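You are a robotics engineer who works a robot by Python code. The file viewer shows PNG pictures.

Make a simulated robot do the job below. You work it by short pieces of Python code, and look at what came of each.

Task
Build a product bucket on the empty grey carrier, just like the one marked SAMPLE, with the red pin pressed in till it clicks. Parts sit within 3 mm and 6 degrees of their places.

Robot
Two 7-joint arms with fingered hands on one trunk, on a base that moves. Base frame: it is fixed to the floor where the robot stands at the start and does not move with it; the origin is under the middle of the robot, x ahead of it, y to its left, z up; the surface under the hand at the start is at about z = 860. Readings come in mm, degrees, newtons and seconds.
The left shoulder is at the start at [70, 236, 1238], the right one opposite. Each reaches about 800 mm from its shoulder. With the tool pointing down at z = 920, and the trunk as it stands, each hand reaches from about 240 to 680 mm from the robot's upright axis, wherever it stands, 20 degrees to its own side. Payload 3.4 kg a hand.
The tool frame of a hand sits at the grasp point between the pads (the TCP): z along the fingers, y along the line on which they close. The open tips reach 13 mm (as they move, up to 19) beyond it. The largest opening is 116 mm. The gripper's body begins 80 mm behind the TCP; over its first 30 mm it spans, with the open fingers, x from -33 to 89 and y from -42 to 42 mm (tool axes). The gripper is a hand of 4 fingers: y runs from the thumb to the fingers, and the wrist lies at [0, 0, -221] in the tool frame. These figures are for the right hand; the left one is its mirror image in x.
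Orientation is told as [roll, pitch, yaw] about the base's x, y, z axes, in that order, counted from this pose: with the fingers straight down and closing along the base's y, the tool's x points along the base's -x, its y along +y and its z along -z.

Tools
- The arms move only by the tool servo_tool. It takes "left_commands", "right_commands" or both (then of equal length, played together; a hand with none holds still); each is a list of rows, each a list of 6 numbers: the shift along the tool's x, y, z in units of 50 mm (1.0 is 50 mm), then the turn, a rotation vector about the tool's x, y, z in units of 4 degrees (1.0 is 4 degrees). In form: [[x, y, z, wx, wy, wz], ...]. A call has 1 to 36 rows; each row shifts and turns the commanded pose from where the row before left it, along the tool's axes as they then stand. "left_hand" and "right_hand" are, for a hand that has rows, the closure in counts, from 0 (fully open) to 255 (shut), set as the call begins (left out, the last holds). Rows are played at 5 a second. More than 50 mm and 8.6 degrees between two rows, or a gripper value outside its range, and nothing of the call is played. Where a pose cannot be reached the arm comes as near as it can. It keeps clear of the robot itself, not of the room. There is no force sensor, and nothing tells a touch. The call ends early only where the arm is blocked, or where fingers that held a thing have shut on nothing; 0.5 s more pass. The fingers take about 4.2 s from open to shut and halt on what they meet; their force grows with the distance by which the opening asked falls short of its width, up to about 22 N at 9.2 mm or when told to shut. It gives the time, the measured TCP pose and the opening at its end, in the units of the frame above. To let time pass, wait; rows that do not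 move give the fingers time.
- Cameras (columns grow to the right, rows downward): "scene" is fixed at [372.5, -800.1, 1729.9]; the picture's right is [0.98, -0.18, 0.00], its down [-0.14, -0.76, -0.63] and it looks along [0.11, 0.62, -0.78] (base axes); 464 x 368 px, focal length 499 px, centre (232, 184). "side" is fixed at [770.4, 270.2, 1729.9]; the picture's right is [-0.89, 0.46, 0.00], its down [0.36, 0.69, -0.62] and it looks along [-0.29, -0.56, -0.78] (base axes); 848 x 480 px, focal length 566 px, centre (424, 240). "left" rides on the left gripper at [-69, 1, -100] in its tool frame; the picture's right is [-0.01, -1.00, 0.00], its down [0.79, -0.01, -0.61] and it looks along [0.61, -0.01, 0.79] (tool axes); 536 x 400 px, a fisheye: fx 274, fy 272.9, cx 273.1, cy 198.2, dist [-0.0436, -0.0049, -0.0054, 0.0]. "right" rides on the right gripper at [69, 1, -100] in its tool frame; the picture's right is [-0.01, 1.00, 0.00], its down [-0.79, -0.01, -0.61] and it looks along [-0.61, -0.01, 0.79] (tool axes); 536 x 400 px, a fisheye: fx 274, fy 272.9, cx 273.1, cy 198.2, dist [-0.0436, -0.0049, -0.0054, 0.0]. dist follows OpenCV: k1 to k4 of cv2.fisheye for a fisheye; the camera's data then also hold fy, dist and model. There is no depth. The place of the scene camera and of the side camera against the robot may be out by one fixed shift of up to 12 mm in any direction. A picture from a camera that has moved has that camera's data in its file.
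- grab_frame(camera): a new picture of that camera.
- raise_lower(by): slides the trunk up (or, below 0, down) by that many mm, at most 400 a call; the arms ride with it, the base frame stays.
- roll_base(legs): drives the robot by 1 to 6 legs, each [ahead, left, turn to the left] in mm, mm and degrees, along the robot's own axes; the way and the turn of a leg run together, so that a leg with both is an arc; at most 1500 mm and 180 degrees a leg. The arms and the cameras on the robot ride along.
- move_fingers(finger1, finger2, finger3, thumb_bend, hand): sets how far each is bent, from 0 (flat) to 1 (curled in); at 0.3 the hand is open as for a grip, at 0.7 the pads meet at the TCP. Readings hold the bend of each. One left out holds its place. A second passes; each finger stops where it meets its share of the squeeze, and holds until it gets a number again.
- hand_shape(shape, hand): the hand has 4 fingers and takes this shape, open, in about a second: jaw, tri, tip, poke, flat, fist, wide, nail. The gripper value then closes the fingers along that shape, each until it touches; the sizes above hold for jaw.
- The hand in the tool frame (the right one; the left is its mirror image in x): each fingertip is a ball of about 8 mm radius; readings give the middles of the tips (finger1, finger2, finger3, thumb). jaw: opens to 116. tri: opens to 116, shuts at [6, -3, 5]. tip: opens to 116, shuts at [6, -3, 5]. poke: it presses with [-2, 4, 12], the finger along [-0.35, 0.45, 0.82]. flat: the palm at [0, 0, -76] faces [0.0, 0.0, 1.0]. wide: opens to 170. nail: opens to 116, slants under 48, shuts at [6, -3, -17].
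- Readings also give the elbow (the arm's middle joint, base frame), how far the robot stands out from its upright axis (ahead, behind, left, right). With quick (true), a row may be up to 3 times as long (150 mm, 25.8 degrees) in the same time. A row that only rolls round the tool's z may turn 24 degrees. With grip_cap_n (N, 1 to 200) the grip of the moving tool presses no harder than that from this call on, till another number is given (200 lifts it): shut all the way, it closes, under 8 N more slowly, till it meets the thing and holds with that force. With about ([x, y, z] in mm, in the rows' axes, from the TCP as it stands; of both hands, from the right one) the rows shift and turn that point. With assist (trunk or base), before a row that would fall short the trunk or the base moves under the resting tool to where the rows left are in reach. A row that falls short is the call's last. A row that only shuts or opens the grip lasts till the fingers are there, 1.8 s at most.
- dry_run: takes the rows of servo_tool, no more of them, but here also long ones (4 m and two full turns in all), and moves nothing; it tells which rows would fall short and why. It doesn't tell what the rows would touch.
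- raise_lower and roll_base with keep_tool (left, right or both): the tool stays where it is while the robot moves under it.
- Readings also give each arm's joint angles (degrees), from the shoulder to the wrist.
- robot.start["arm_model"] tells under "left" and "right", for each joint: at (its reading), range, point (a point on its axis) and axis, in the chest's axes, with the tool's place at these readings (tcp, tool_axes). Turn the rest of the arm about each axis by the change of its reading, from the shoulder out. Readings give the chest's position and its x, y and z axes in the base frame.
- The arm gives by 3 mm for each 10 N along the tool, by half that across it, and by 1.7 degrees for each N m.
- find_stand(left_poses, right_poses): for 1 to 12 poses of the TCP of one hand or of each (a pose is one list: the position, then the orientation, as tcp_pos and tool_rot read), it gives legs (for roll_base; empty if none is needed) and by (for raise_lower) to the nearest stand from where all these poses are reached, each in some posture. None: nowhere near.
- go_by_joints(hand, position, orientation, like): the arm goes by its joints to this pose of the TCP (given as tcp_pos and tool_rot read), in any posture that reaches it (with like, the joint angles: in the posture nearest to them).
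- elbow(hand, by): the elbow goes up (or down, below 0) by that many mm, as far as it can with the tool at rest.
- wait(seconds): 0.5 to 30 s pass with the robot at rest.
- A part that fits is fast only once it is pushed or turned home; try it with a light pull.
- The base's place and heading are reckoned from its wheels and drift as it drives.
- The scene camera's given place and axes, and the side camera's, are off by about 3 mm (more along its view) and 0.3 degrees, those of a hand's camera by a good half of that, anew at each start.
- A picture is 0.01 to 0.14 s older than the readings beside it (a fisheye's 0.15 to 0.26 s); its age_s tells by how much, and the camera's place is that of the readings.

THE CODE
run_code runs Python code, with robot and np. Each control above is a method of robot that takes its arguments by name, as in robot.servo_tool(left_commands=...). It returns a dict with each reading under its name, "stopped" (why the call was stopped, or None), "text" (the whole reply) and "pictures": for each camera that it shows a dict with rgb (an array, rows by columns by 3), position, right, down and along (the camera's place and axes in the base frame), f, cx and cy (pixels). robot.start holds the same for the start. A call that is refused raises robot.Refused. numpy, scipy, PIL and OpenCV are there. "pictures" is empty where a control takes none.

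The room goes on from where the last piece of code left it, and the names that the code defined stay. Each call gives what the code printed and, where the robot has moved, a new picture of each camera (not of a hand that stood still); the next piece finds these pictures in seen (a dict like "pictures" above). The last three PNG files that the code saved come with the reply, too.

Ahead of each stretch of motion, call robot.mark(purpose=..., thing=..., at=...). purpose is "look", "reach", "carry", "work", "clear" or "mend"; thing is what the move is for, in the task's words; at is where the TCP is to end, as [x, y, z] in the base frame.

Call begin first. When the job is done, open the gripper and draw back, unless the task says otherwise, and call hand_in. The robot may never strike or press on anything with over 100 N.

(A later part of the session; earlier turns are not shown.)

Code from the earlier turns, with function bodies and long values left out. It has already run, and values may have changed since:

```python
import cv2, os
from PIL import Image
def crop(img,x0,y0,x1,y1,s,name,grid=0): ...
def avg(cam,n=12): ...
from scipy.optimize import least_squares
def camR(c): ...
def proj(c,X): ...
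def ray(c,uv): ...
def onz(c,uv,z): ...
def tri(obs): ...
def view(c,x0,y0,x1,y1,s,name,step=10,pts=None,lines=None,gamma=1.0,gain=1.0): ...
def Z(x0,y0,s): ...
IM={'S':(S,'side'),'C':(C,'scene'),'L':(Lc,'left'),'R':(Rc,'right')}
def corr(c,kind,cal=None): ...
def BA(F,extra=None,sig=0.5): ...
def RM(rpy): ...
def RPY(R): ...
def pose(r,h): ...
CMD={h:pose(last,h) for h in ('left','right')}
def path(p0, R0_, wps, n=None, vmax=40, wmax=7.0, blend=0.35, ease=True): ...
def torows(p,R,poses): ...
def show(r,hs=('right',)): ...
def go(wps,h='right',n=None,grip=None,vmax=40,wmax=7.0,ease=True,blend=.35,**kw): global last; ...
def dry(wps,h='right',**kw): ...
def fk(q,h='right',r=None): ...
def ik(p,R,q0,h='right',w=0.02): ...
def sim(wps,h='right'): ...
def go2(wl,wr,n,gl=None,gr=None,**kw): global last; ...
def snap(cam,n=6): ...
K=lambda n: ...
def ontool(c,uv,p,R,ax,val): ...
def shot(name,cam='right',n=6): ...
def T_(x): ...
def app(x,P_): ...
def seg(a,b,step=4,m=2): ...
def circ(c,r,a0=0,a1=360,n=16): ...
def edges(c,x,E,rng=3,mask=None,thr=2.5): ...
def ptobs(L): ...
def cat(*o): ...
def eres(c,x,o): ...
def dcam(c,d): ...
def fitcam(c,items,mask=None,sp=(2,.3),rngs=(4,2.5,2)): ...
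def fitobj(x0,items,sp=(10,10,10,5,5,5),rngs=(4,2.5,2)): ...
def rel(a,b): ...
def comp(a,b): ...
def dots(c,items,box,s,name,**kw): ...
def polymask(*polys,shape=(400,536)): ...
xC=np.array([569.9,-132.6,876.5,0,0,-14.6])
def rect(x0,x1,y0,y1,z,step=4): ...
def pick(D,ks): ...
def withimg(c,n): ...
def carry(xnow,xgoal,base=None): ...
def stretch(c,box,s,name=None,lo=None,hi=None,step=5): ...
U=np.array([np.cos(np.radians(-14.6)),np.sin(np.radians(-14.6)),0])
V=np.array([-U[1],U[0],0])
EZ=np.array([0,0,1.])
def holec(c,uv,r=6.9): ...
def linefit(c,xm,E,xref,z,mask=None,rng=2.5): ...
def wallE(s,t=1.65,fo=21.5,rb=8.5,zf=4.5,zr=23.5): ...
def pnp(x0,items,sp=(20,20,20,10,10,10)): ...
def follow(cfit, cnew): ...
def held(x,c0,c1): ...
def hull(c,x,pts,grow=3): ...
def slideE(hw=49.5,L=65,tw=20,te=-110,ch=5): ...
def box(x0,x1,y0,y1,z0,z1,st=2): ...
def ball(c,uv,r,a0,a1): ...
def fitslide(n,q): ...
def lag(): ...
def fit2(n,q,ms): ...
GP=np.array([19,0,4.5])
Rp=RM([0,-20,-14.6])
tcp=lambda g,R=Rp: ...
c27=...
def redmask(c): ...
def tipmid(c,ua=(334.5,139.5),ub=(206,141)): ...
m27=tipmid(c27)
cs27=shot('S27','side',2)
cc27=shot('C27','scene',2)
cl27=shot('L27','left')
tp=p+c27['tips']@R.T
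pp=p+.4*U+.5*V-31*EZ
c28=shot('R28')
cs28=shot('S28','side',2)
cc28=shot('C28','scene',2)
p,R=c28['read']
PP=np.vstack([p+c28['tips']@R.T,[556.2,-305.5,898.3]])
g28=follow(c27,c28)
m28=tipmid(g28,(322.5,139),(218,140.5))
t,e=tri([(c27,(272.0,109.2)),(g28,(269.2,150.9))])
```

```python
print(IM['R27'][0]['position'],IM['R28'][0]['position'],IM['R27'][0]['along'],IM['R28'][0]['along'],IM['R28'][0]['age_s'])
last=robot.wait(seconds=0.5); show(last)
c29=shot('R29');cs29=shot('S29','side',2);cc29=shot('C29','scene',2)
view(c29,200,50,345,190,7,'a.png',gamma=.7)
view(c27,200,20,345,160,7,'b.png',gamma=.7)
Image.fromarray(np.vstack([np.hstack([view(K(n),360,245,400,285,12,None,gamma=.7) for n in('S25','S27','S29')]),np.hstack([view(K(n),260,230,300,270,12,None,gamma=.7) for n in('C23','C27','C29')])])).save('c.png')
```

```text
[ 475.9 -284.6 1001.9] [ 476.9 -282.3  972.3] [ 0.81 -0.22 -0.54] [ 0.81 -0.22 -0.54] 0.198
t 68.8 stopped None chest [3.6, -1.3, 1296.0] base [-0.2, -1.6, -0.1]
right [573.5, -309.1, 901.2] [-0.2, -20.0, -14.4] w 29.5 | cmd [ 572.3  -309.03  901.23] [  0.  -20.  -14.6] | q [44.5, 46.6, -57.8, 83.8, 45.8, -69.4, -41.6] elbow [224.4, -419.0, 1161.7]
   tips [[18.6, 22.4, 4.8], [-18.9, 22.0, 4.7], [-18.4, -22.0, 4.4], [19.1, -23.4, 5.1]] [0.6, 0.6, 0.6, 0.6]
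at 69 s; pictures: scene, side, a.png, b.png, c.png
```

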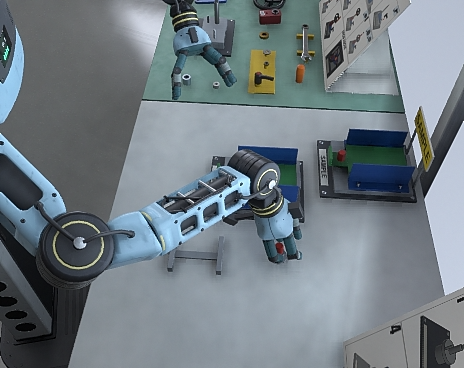

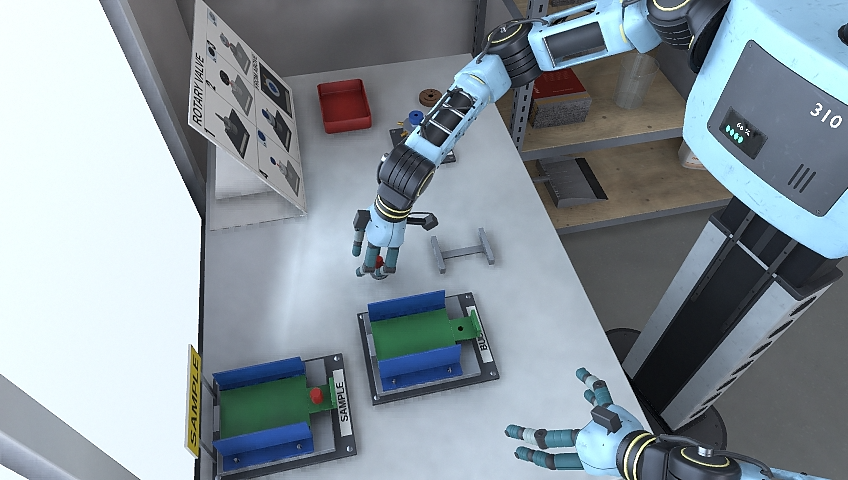

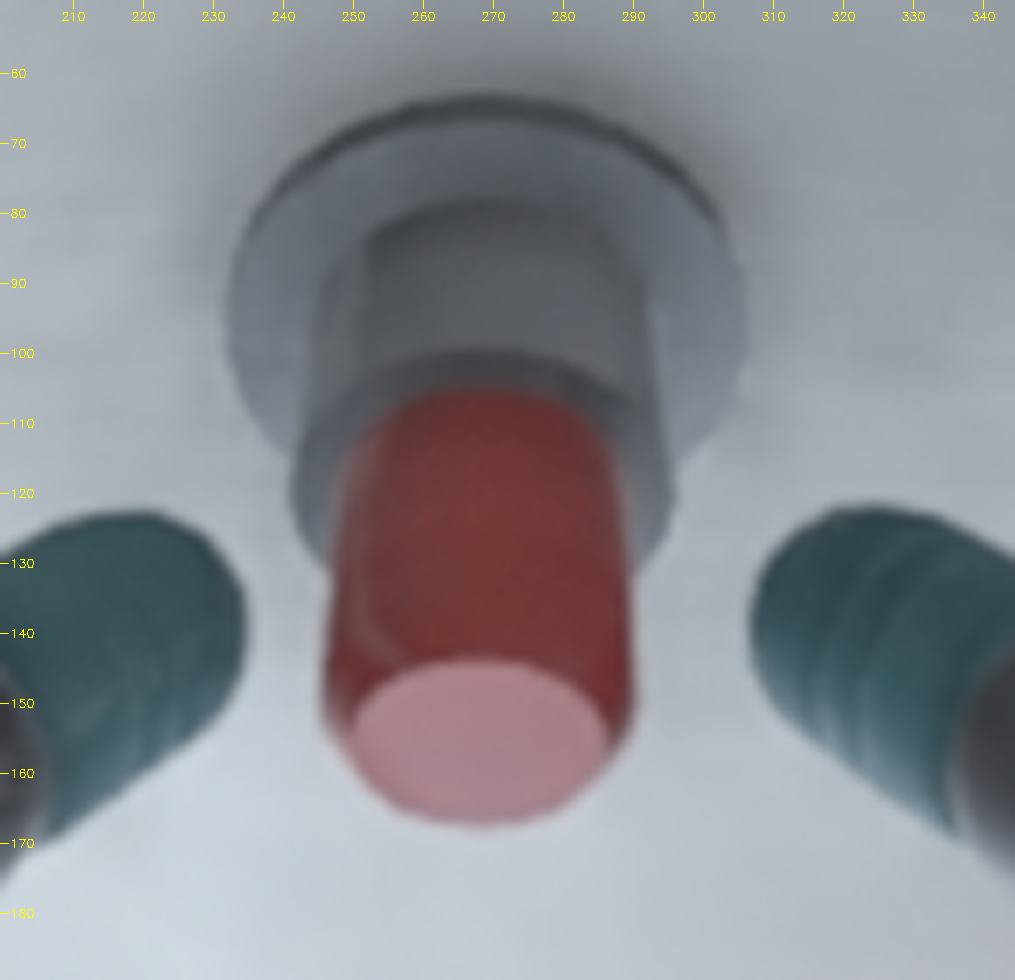

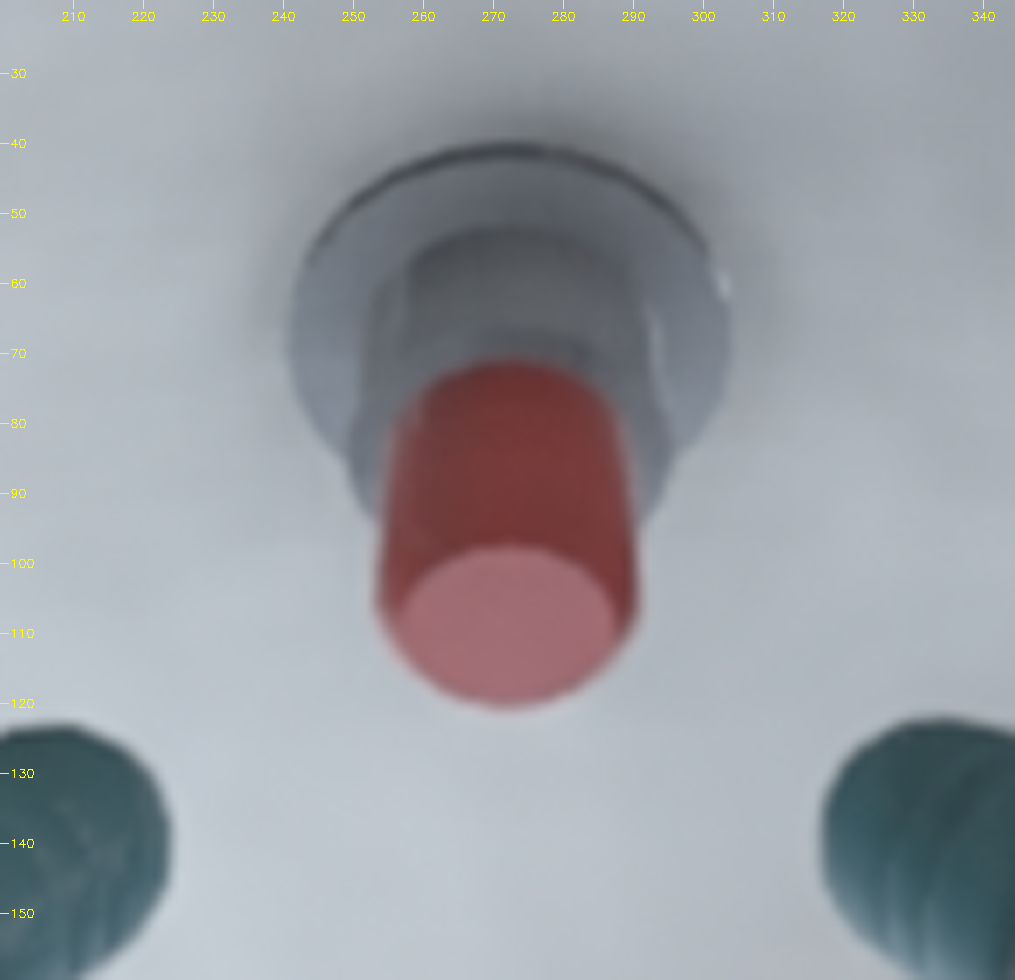

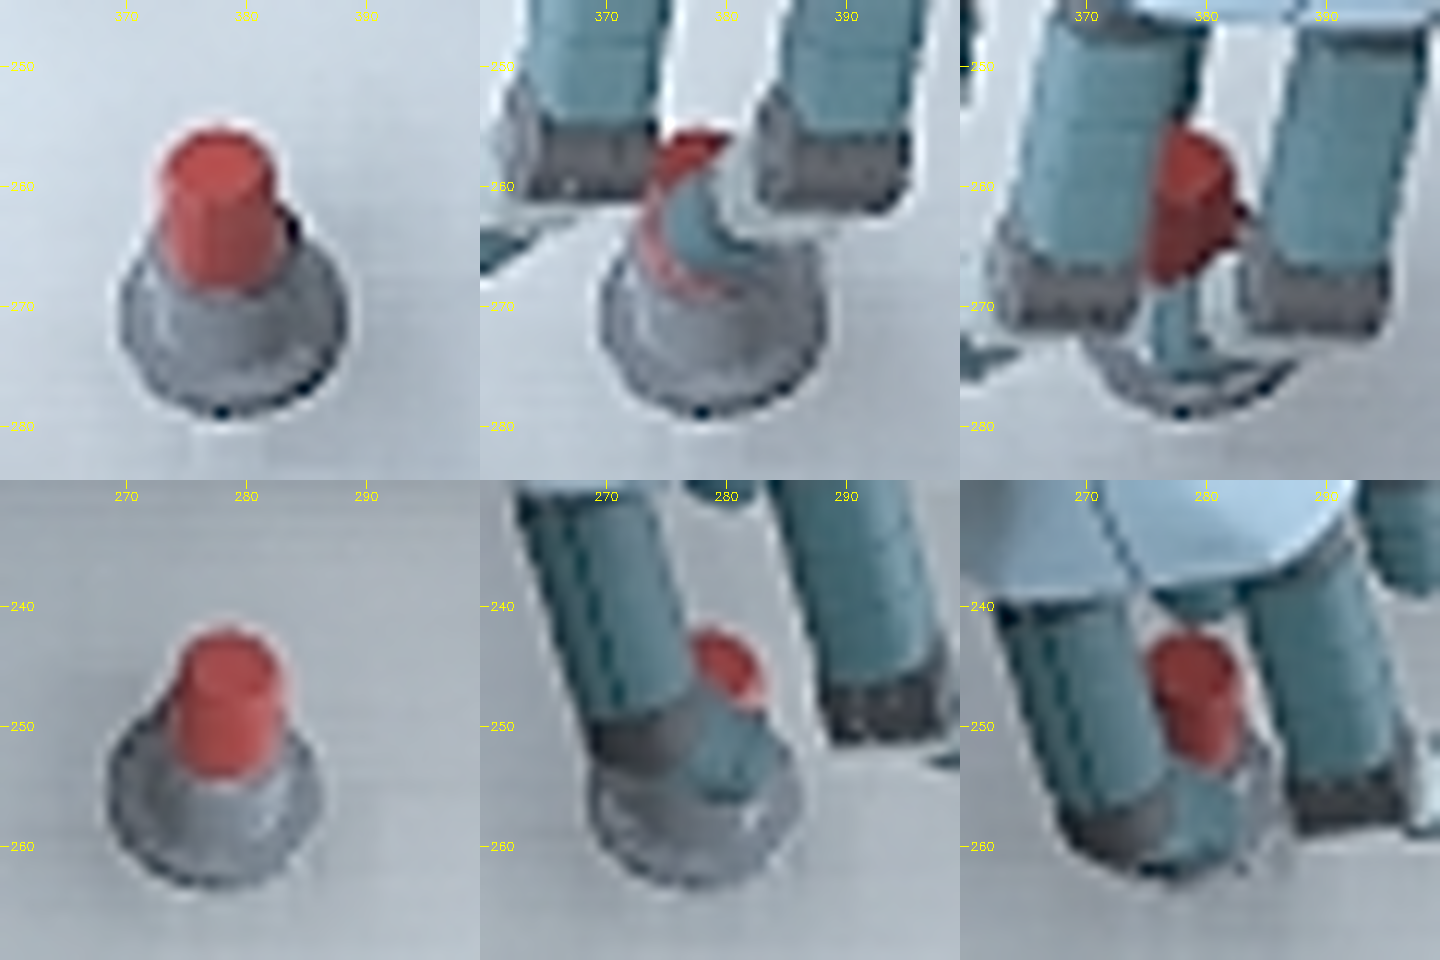

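```python
p,R=CMD['right']; pp=p-.8*U-1.0*V
go([(pp,R)],n=2,grip=205,ease=False)
go([(pp,R)],n=1,grip=255)
c30=shot('R30'); view(c30,200,50,345,240,5,'a.png',gamma=.7)
ft=np.array(last['right_fingertips'])
if 27<ft[0,1]-ft[3,1]<36:
    robot.mark(purpose='carry',thing='red pin',at=tcp([492.4,-112,906]).round(1).tolist())
    go([(pp+32*EZ,R)],n=6)
    c31=shot('R31'); view(c31,200,50,345,240,5,'b.png',gamma=.7)
```

```text
t 70.0 stopped None chest [3.6, -1.3, 1296.0] base [-0.2, -1.6, -0.1]
right [571.7, -310.4, 901.0] [-0.3, -20.0, -14.4] w 22.8 | cmd [ 571.28 -309.8   901.23] [  0.  -20.  -14.6] | q [44.3, 46.9, -57.7, 84.1, 45.9, -69.2, -41.6] elbow [223.0, -418.8, 1162.4]
   tips [[18.6, 18.5, 3.5], [-19.5, 18.8, 5.0], [-19.1, -18.9, 4.9], [19.0, -19.9, 5.1]] [0.62, 0.62, 0.62, 0.62]
t 71.9 stopped None chest [3.7, -1.6, 1296.0] base [-0.2, -1.6, -0.1]
right [572.1, -311.6, 900.7] [-0.3, -20.0, -14.4] w 8.5 | cmd [ 571.28 -309.8   901.23] [  0.  -20.  -14.6] | q [44.2, 46.9, -57.7, 84.1, 45.8, -69.2, -41.7] elbow [223.0, -418.8, 1162.4]
   tips [[18.4, 16.2, 4.6], [-19.1, 4.9, 3.7], [-18.4, -3.7, 4.3], [19.1, -11.3, 4.7]] [0.65, 0.71, 0.72, 0.67]
t 73.5 stopped None chest [3.6, -1.3, 1296.0] base [-0.2, -1.6, -0.1]
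right [571.2, -309.2, 933.3] [-0.2, -20.0, -14.4] w 8.5 | cmd [ 571.28 -309.8   933.23] [  0.  -20.  -14.6] | q [46.0, 48.8, -56.2, 88.2, 47.6, -73.6, -41.3] elbow [223.6, -425.2, 1171.7]
   tips [[18.4, 16.2, 4.6], [-19.1, 4.9, 3.7], [-18.4, -3.7, 4.3], [19.3, -11.8, 3.0]] [0.65, 0.72, 0.72, 0.67]
at 74 s; pictures: scene, right, side, a.png, b.png
```

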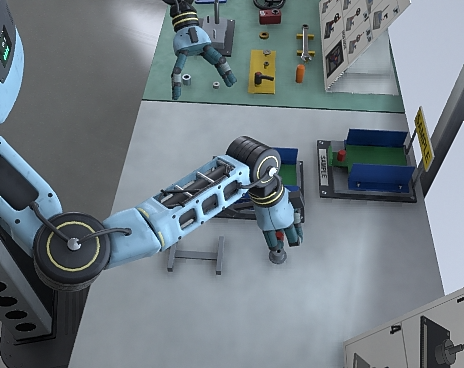

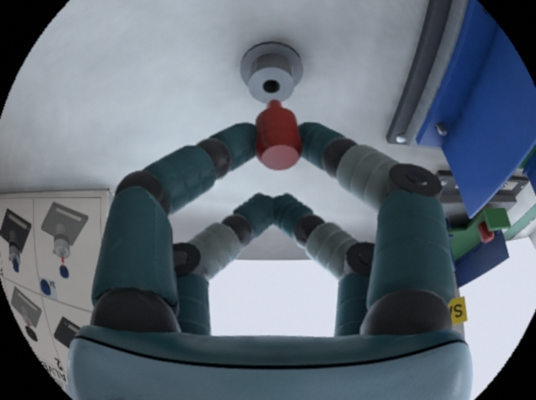

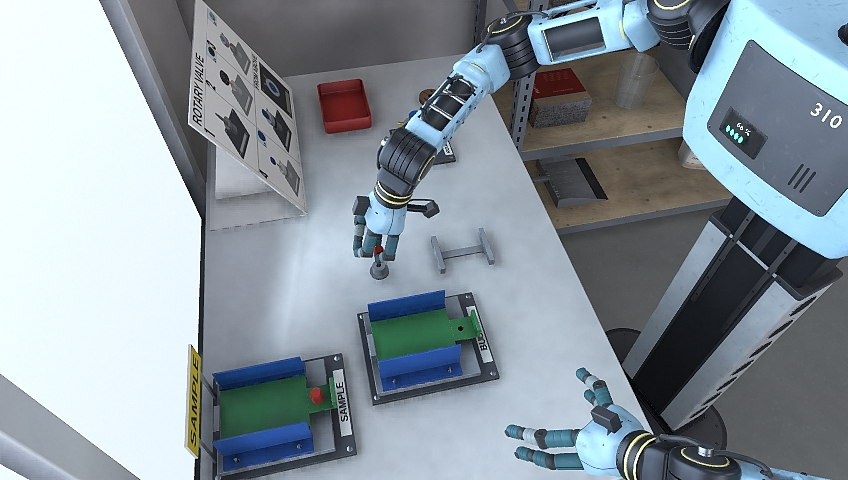

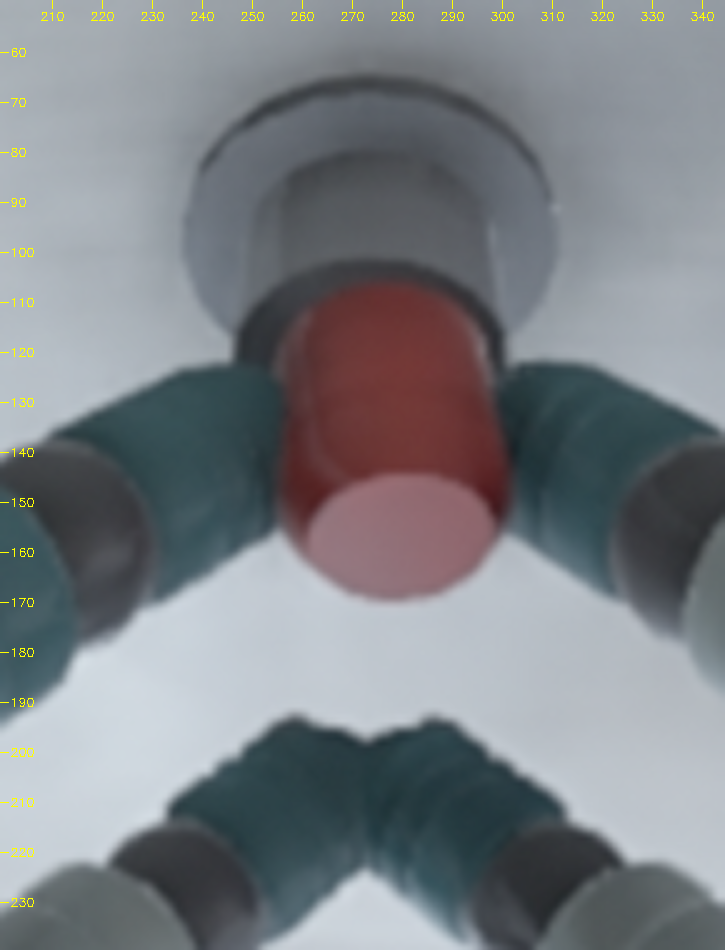

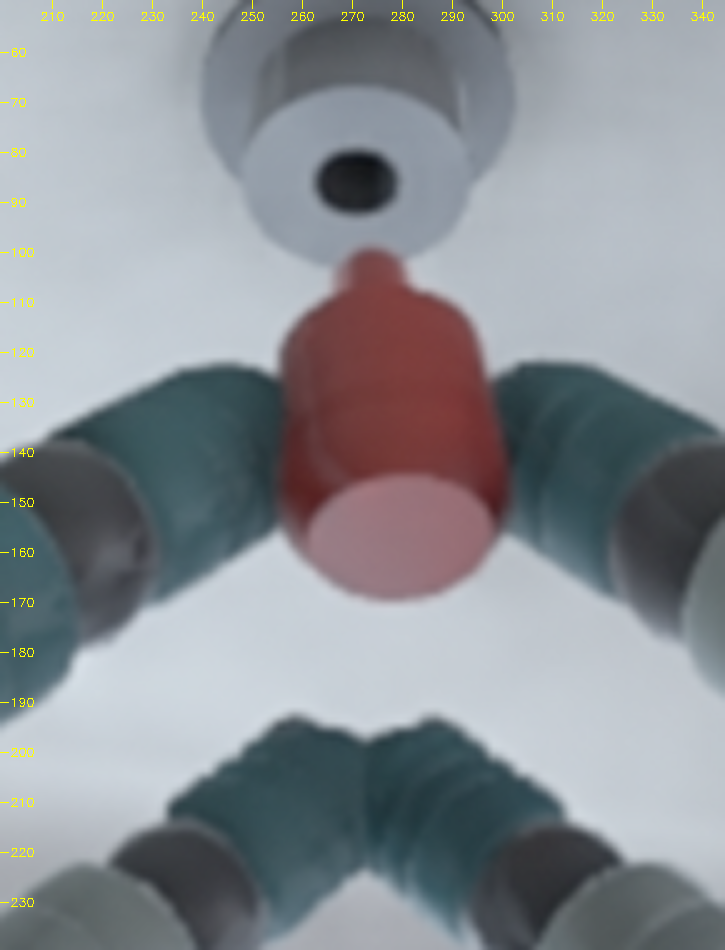

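```python
def redcontour(c,seed,thr=None):
    im=c['rgb'].astype(np.float32); s=4; x0,y0=int(seed[0]-45),int(seed[1]-55)
    sub=cv2.resize(im[y0:y0+110,x0:x0+90],None,fx=s,fy=s,interpolation=cv2.INTER_CUBIC)
    v=sub[...,0]-sub[...,1]; m=(v>(thr or 18)).astype(np.uint8)
    cs,_=cv2.findContours(m,cv2.RETR_EXTERNAL,cv2.CHAIN_APPROX_NONE); k=max(cs,key=cv2.contourArea)[::4,0]
    return (k+.5)/s-.5+[x0,y0]
def ring(z,r,n=48): a=np.linspace(0,2*np.pi,n,endpoint=False); return np.c_[r*np.cos(a),r*np.sin(a),np.full(n,z)]
def pinparts(H=20,Ls=14,rs=3.5):
    return [np.vstack([ring(0,7.3),ring(-1.7,9),ring(-H,9)]),np.vstack([ring(-H,rs),ring(-H-Ls+1.5,rs),ring(-H-Ls,rs-1)])]
def pinres(c,x,k,**kw):
    hs=[cv2.convexHull(proj(c,app(x,Pp)).astype(np.float32)) for Pp in pinparts(**kw)]
    return np.array([max(cv2.pointPolygonTest(h,(float(a),float(b)),True) for h in hs) for a,b in k])
def pinE(**kw): return [(p,None) for Pp in pinparts(**kw) for p in Pp[::2]]
# the pin upright in its holder gives the head's height
g29=follow(c27,c29); k=redcontour(g29,(270,135)); t0=g29['position']+ray(g29,(268.2,155.7))*108.6
o=least_squares(lambda a:np.r_[pinres(g29,np.r_[a[:3],0,0,0],k,H=a[3]),5*(proj(g29,a[:3])[0]-[268.2,155.7])],np.r_[t0,20],diff_step=1e-4,loss='soft_l1'); print(o.x,o.fun.std(),np.linalg.norm(o.x[:3]-g29['position'])); Hh=o.x[3]; D0=np.linalg.norm(o.x[:3]-g29['position'])
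g31=follow(c27,c31); k=redcontour(g31,(277,135)); t0=g31['position']+ray(g31,(279.5,156.9))*D0
def fitpin(c,top,k,Ls=None):
    t0=c['position']+ray(c,top)*D0
    f=lambda a:np.r_[pinres(c,np.r_[t0+a[:3]-10,a[3:5]-10,-14.6],k,H=Hh,Ls=a[5]),5*(proj(c,t0+a[:3]-10)[0]-top),(a[5]-(Ls or 14))*(10 if Ls else .01),(np.linalg.norm(t0+a[:3]-10-c['position'])-D0)*2]
    o=least_squares(f,np.r_[np.full(5,10.),Ls or 14],diff_step=1e-2,loss='soft_l1'); x=np.r_[t0+o.x[:3]-10,o.x[3:5]-10,-14.6]; print(x,'Ls',o.x[5],'sd',o.fun.std()); return x,o.x[5]
xP,Ls=fitpin(g31,np.array([279.5,156.9]),k)
dots(g31,[(xP,pinE(H=Hh,Ls=Ls))],(235,70,320,180),10,'a.png',gamma=.7)
cs31=shot('S31','side',2);cc31=shot('C31','scene',2)
Image.fromarray(np.hstack([view(cs31,355,235,405,285,12,None,gamma=.7),view(cc31,255,222,305,272,12,None,gamma=.7)])).save('b.png')
```

```text
[ 556.99 -306.4   897.08   22.17] 1.2549052312586624 110.79679195082353
[ 557.15 -302.64  929.73   -2.96   -1.64  -14.6 ] Ls 14.901435504520972 sd 0.6502018541313188
at 74 s; pictures: a.png, b.png
```

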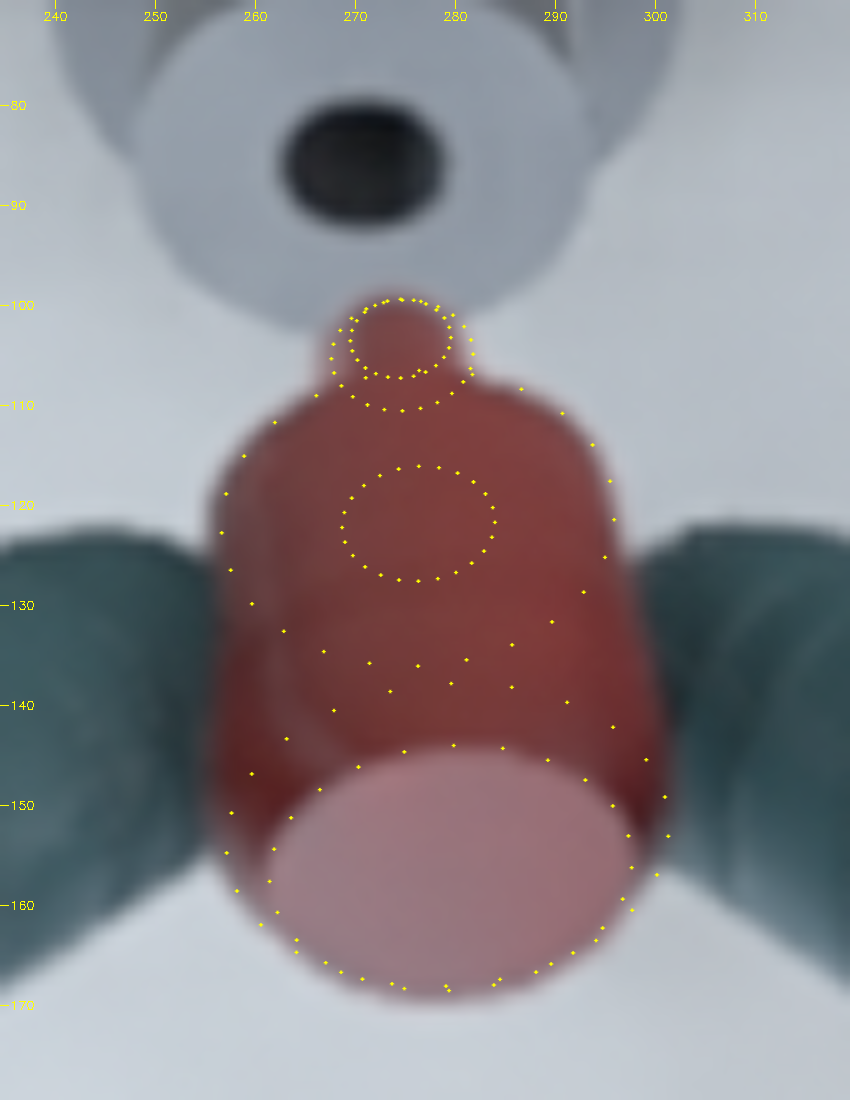

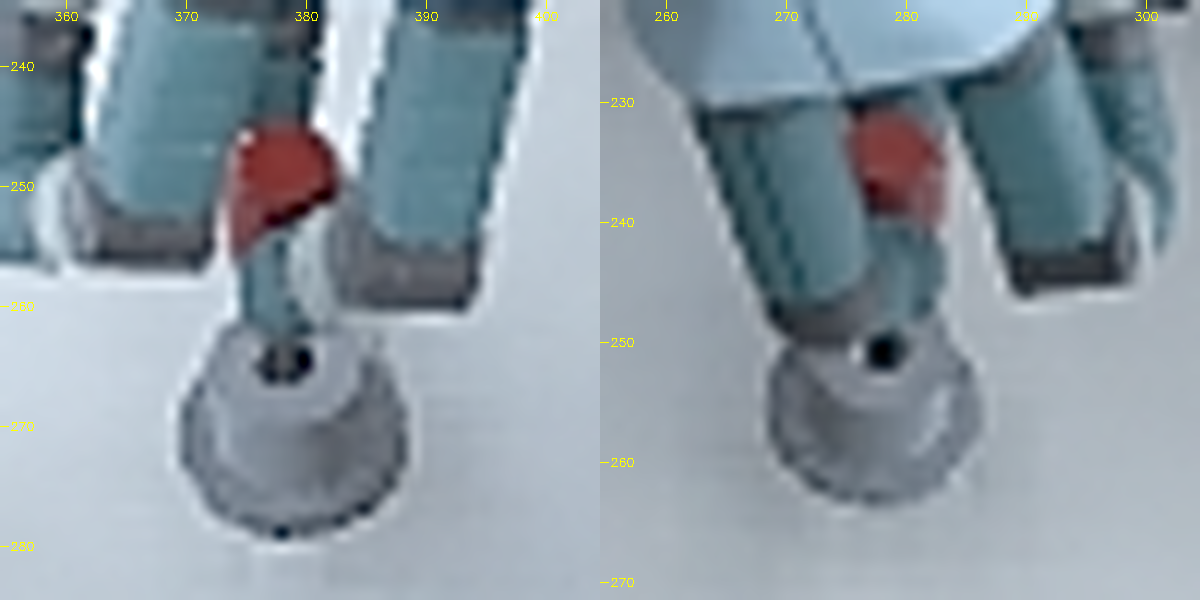

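```python
xn=np.array([556.8,-302.8,930.5,-3.0,-1.0,-14.6]); H0=app(xC,[[-80,0,0]])[0]
up=lambda p:np.r_[p,0,0,-14.6]
wp=[carry(xn,up(q)) for q in ([535,-275,990],[H0[0]-3,H0[1]-4,988],[H0[0],H0[1],938.5])]
r=dry(wp)
if 'every row' in r['text']:
    ps=path(*CMD['right'],wp,None,25,7,.45); ps.append(ps[-1])
    last=robot.servo_tool(right_commands=torows(*CMD['right'],ps)); CMD['right']=ps[-1]; show(last)
    c32=shot('R32'); cl32=shot('L32','left')
    view(c32,215,40,335,190,7,'a.png',gamma=.7); view(cl32,225,110,295,180,15,'b.png',gamma=.6,step=5)
```

```text
every row is in reach
right fingertips at the last pose, as now bent (base frame): [[495.0, -99.0, 931.0], [526.0, -119.0, 944.0], [524.0, -128.0, 942.0], [488.0, -125.0, 931.0]]
t 76.8 stopped None chest [3.4, 2.1, 1297.9] base [-0.2, -1.6, -0.1]
right [507.3, -118.1, 941.8] [3.1, -19.0, -15.5] w 8.5 | cmd [ 506.97 -119.56  940.78] [  3.17 -18.97 -15.63] | q [46.8, 32.5, -64.7, 101.8, 37.6, -87.4, -16.1] elbow [256.3, -360.4, 1141.3]
   tips [[18.4, 16.2, 4.6], [-19.1, 4.9, 3.7], [-18.4, -3.7, 4.3], [18.8, -10.8, 4.2]] [0.65, 0.72, 0.72, 0.67]
at 77 s; pictures: scene, right, side, a.png, b.png
```

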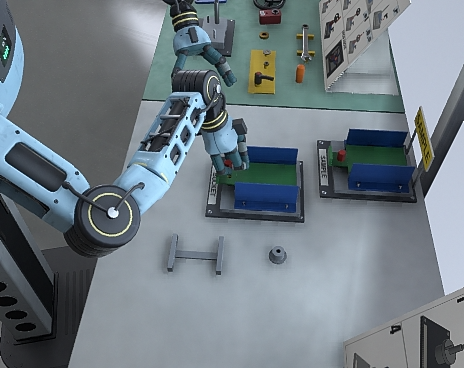

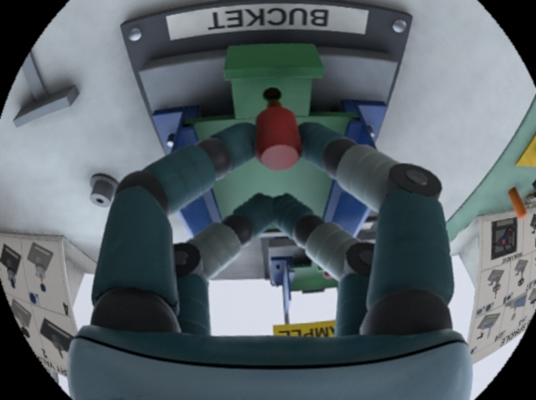

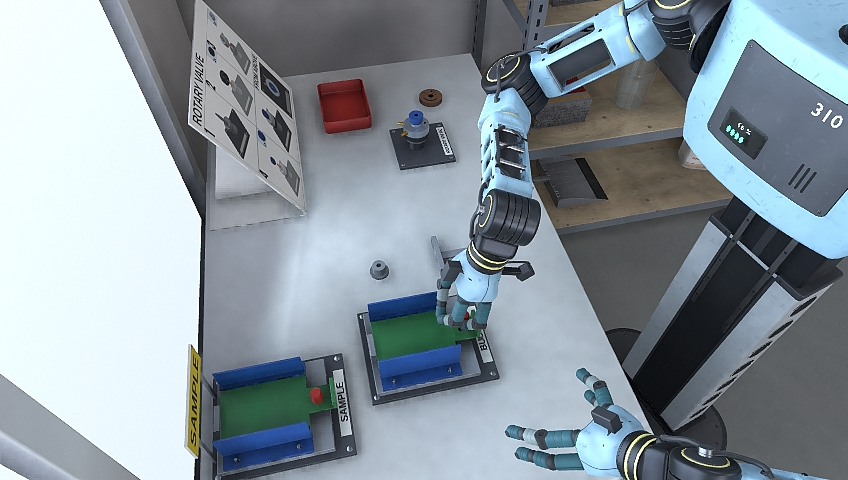

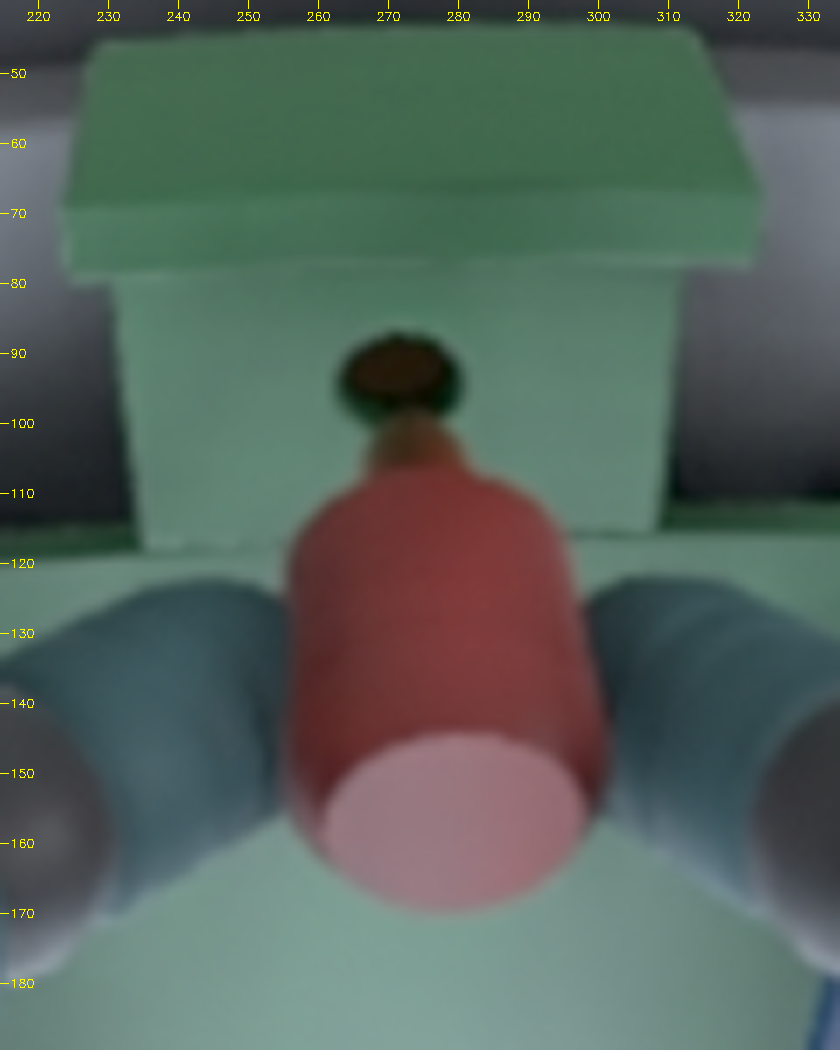

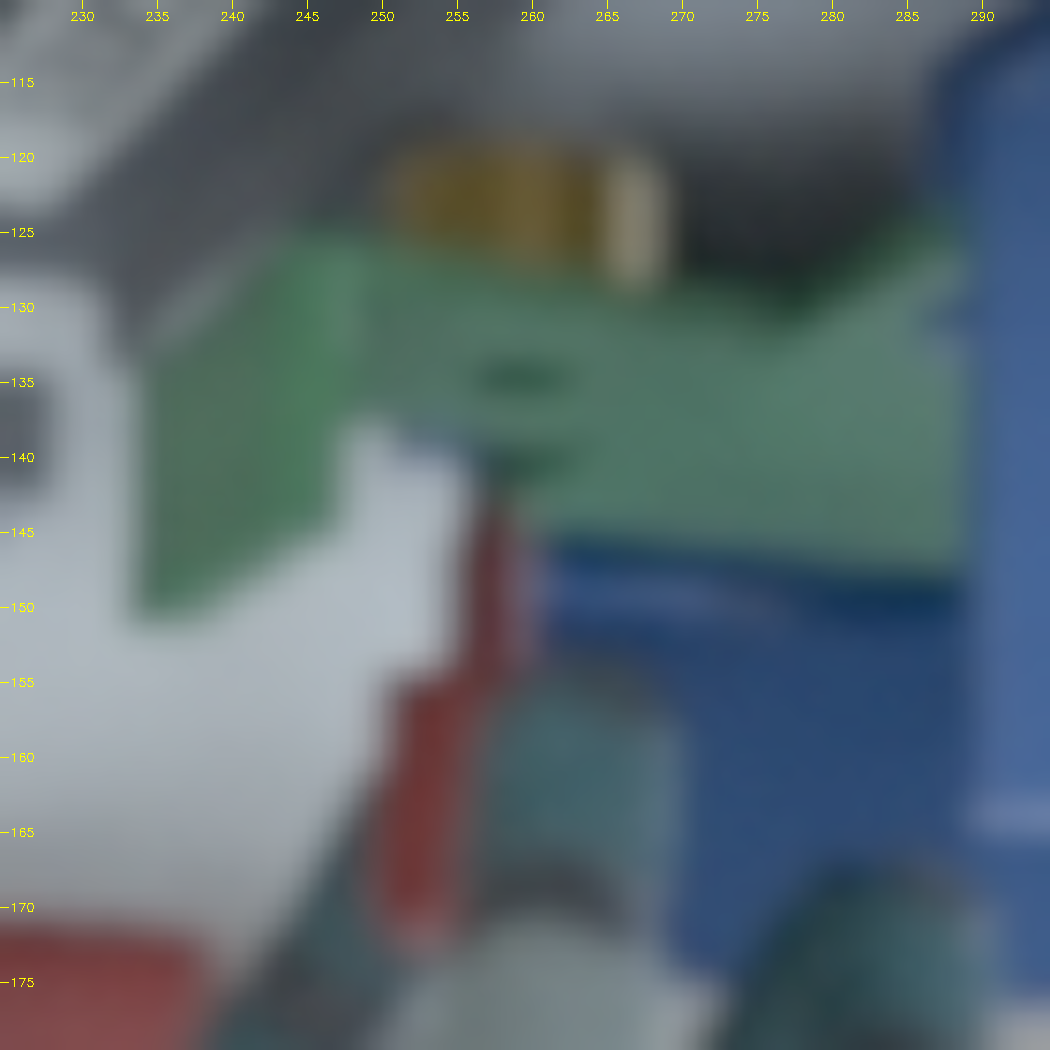

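```python
def gos(wps,n,grip=None,hold=1):
    global last
    ps=path(*CMD['right'],wps,n); ps+=[ps[-1]]*hold; a={} if grip is None else dict(right_hand=grip)
    last=robot.servo_tool(right_commands=torows(*CMD['right'],ps),**a); CMD['right']=ps[-1]; show(last)
    if last['stopped']: print(last['text'])
tipnow=comp(xC,[-81.4,0.65,27.5,0,-2.0,0])
gos([carry(tipnow,comp(xC,[-80,0,20,0,0,0]))],3)
c33=shot('R33'); cl33=shot('L33','left')
view(c33,245,80,305,130,16,'a.png',gamma=.7,step=5); view(cl33,235,115,285,170,18,'b.png',gamma=.6,step=5)
```

```text
t 78.0 stopped None chest [3.4, 2.1, 1297.9] base [-0.2, -1.6, -0.1]
right [509.4, -121.2, 933.3] [2.7, -17.2, -15.4] w 8.5 | cmd [ 509.39 -120.86  932.66] [  3.13 -16.97 -15.62] | q [46.7, 31.7, -64.5, 99.0, 38.9, -86.6, -17.6] elbow [258.2, -358.7, 1139.0]
   tips [[18.4, 16.2, 4.6], [-19.1, 4.9, 3.7], [-18.4, -3.7, 4.3], [18.8, -10.8, 4.2]] [0.65, 0.72, 0.72, 0.67]
at 78 s; pictures: scene, right, side, a.png, b.png
```

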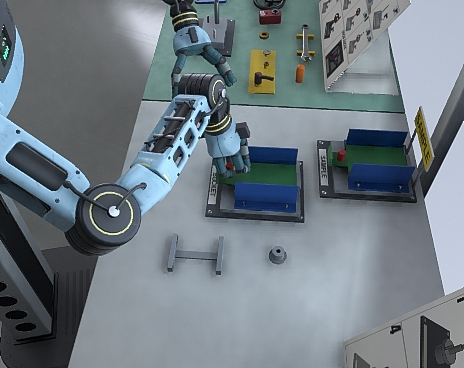

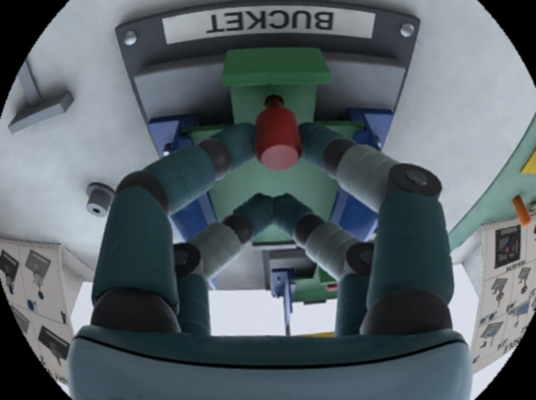

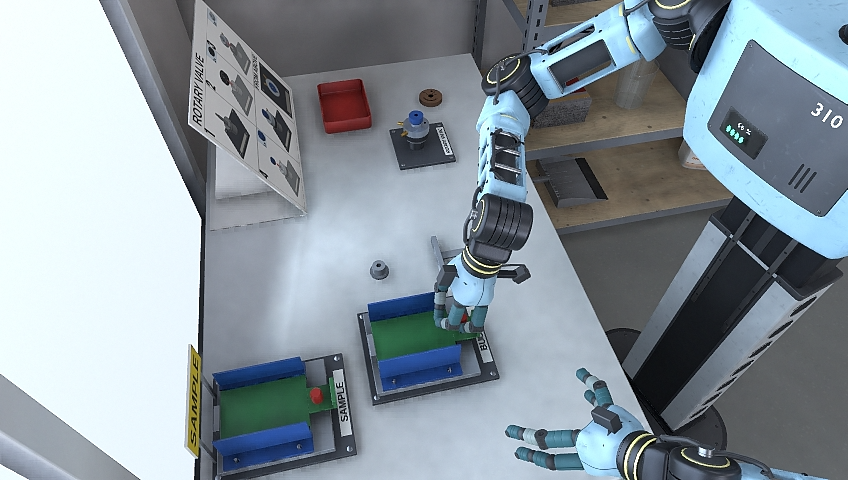

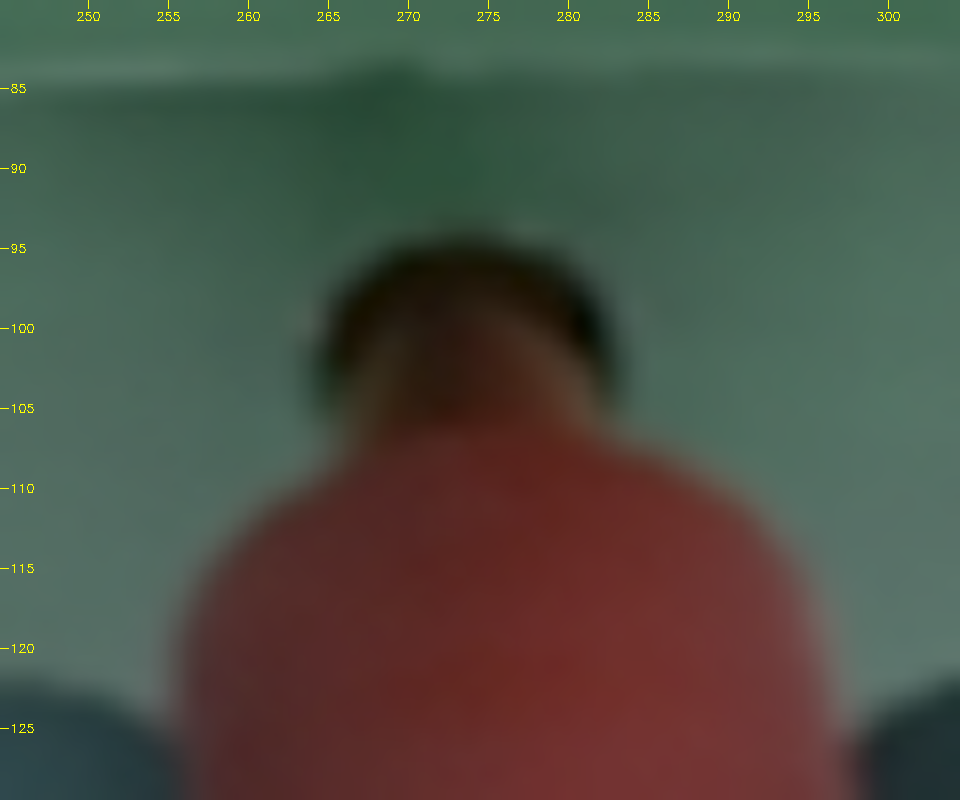

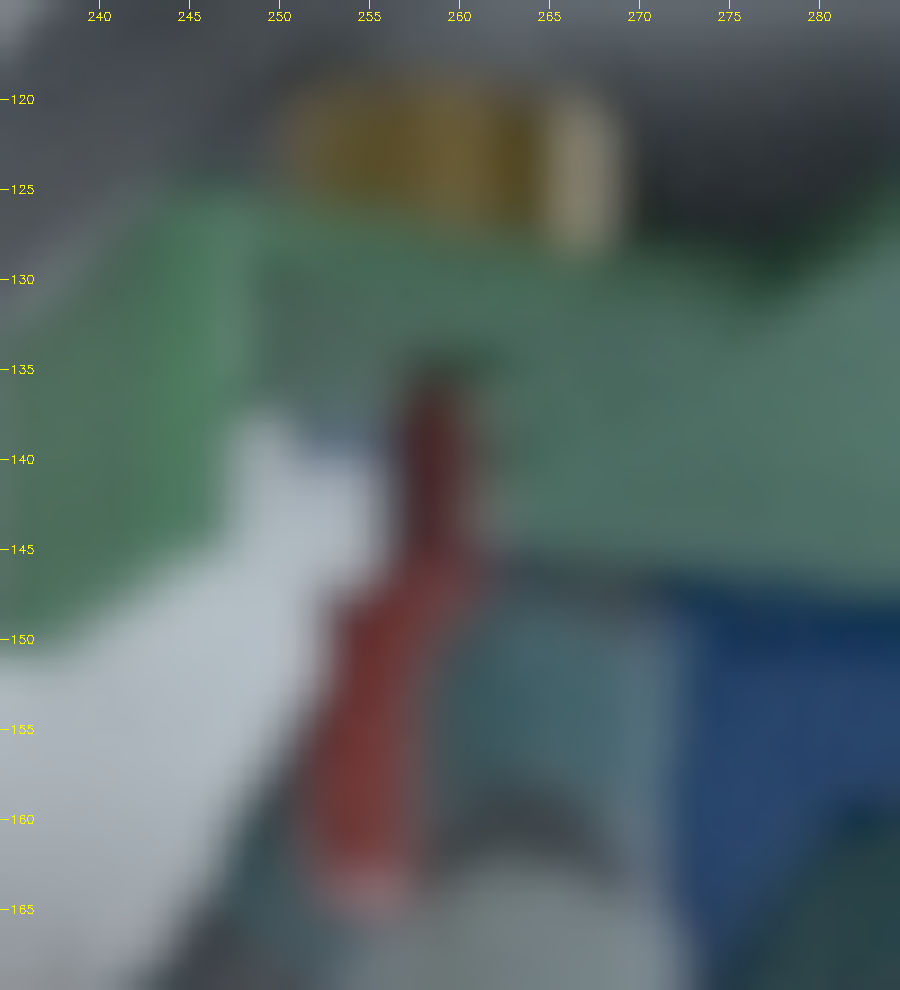

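```python
p,R=CMD['right']; PZ=p+.3*U
robot.mark(purpose='work',thing='red pin',at=(PZ-17*EZ).round(1).tolist())
gos([(PZ-9*EZ,R)],3)
c34=shot('R34'); cl34=shot('L34','left')
view(c34,235,70,320,180,8,'a.png',gamma=.7); view(cl34,235,115,285,170,16,'b.png',gamma=.6,step=5)
```

```text
t 78.9 stopped None chest [2.6, 0.2, 1297.4] base [-0.2, -1.6, -0.1]
right [510.4, -119.3, 926.3] [3.0, -17.3, -15.4] w 8.5 | cmd [ 509.68 -120.94  923.66] [  3.13 -16.97 -15.62] | q [46.2, 31.5, -64.9, 98.2, 38.3, -85.6, -17.7] elbow [255.1, -355.8, 1135.6]
   tips [[18.4, 16.2, 4.6], [-19.1, 4.9, 3.7], [-18.4, -3.7, 4.3], [18.8, -10.8, 4.2]] [0.65, 0.72, 0.72, 0.67]
at 79 s; pictures: scene, right, side, a.png, b.png
```

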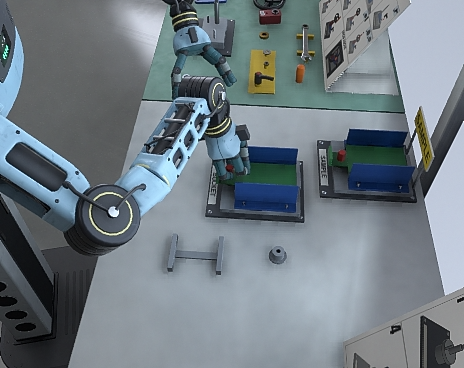

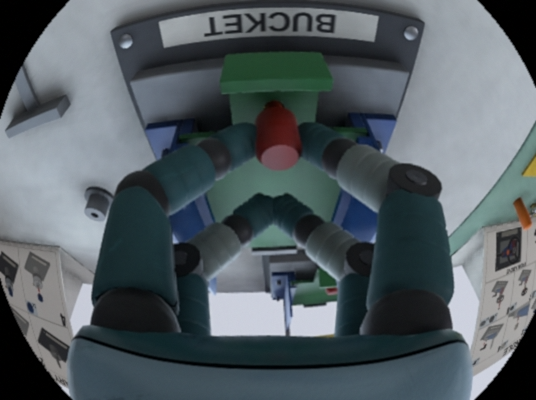

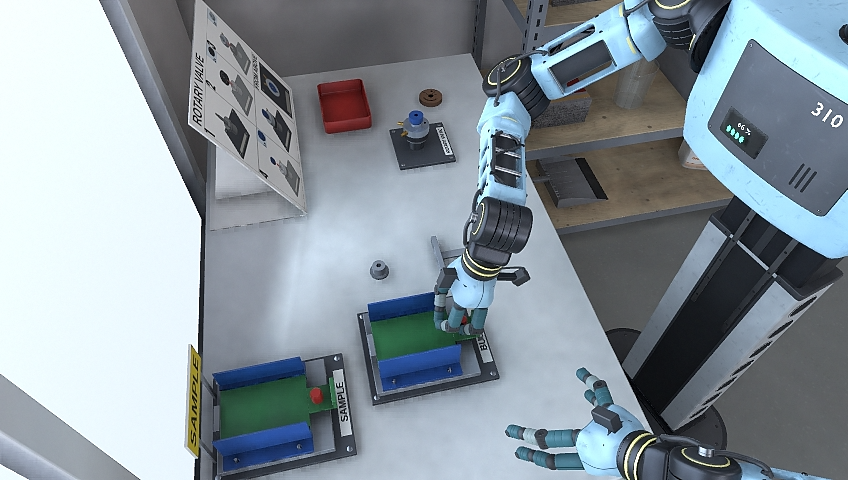

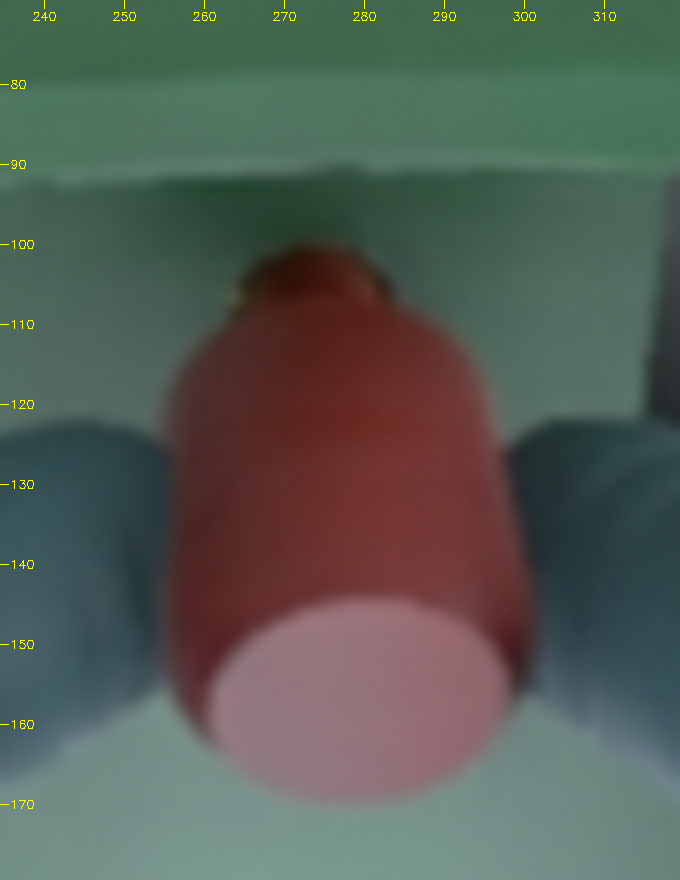

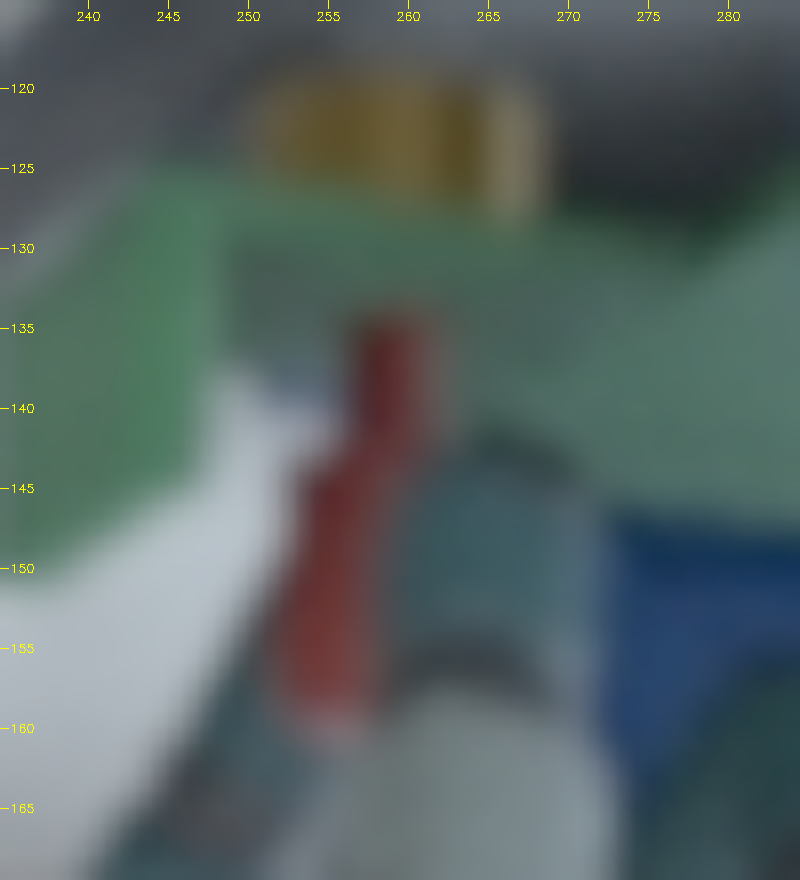

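```python
gos([(PZ-13.5*EZ,R)],3)
c35=shot('R35'); cl35=shot('L35','left')
Image.fromarray(np.hstack([view(c34,245,85,310,180,9,None,gamma=.55),view(c35,245,85,310,180,9,None,gamma=.55)])).save('a.png'); view(cl35,235,115,285,170,16,'b.png',gamma=.6,step=5)
```

```text
t 79.8 stopped None chest [2.3, 0.4, 1297.3] base [-0.2, -1.6, -0.1]
right [509.1, -120.6, 921.8] [2.9, -17.2, -15.4] w 8.6 | cmd [ 509.68 -120.94  919.16] [  3.13 -16.97 -15.62] | q [46.0, 31.3, -65.0, 97.6, 38.1, -85.1, -17.9] elbow [255.2, -356.8, 1132.8]
   tips [[18.4, 16.2, 4.6], [-19.1, 4.9, 3.7], [-18.4, -3.7, 4.3], [19.3, -11.1, 3.4]] [0.65, 0.72, 0.72, 0.66]
at 80 s; pictures: scene, right, side, a.png, b.png
```

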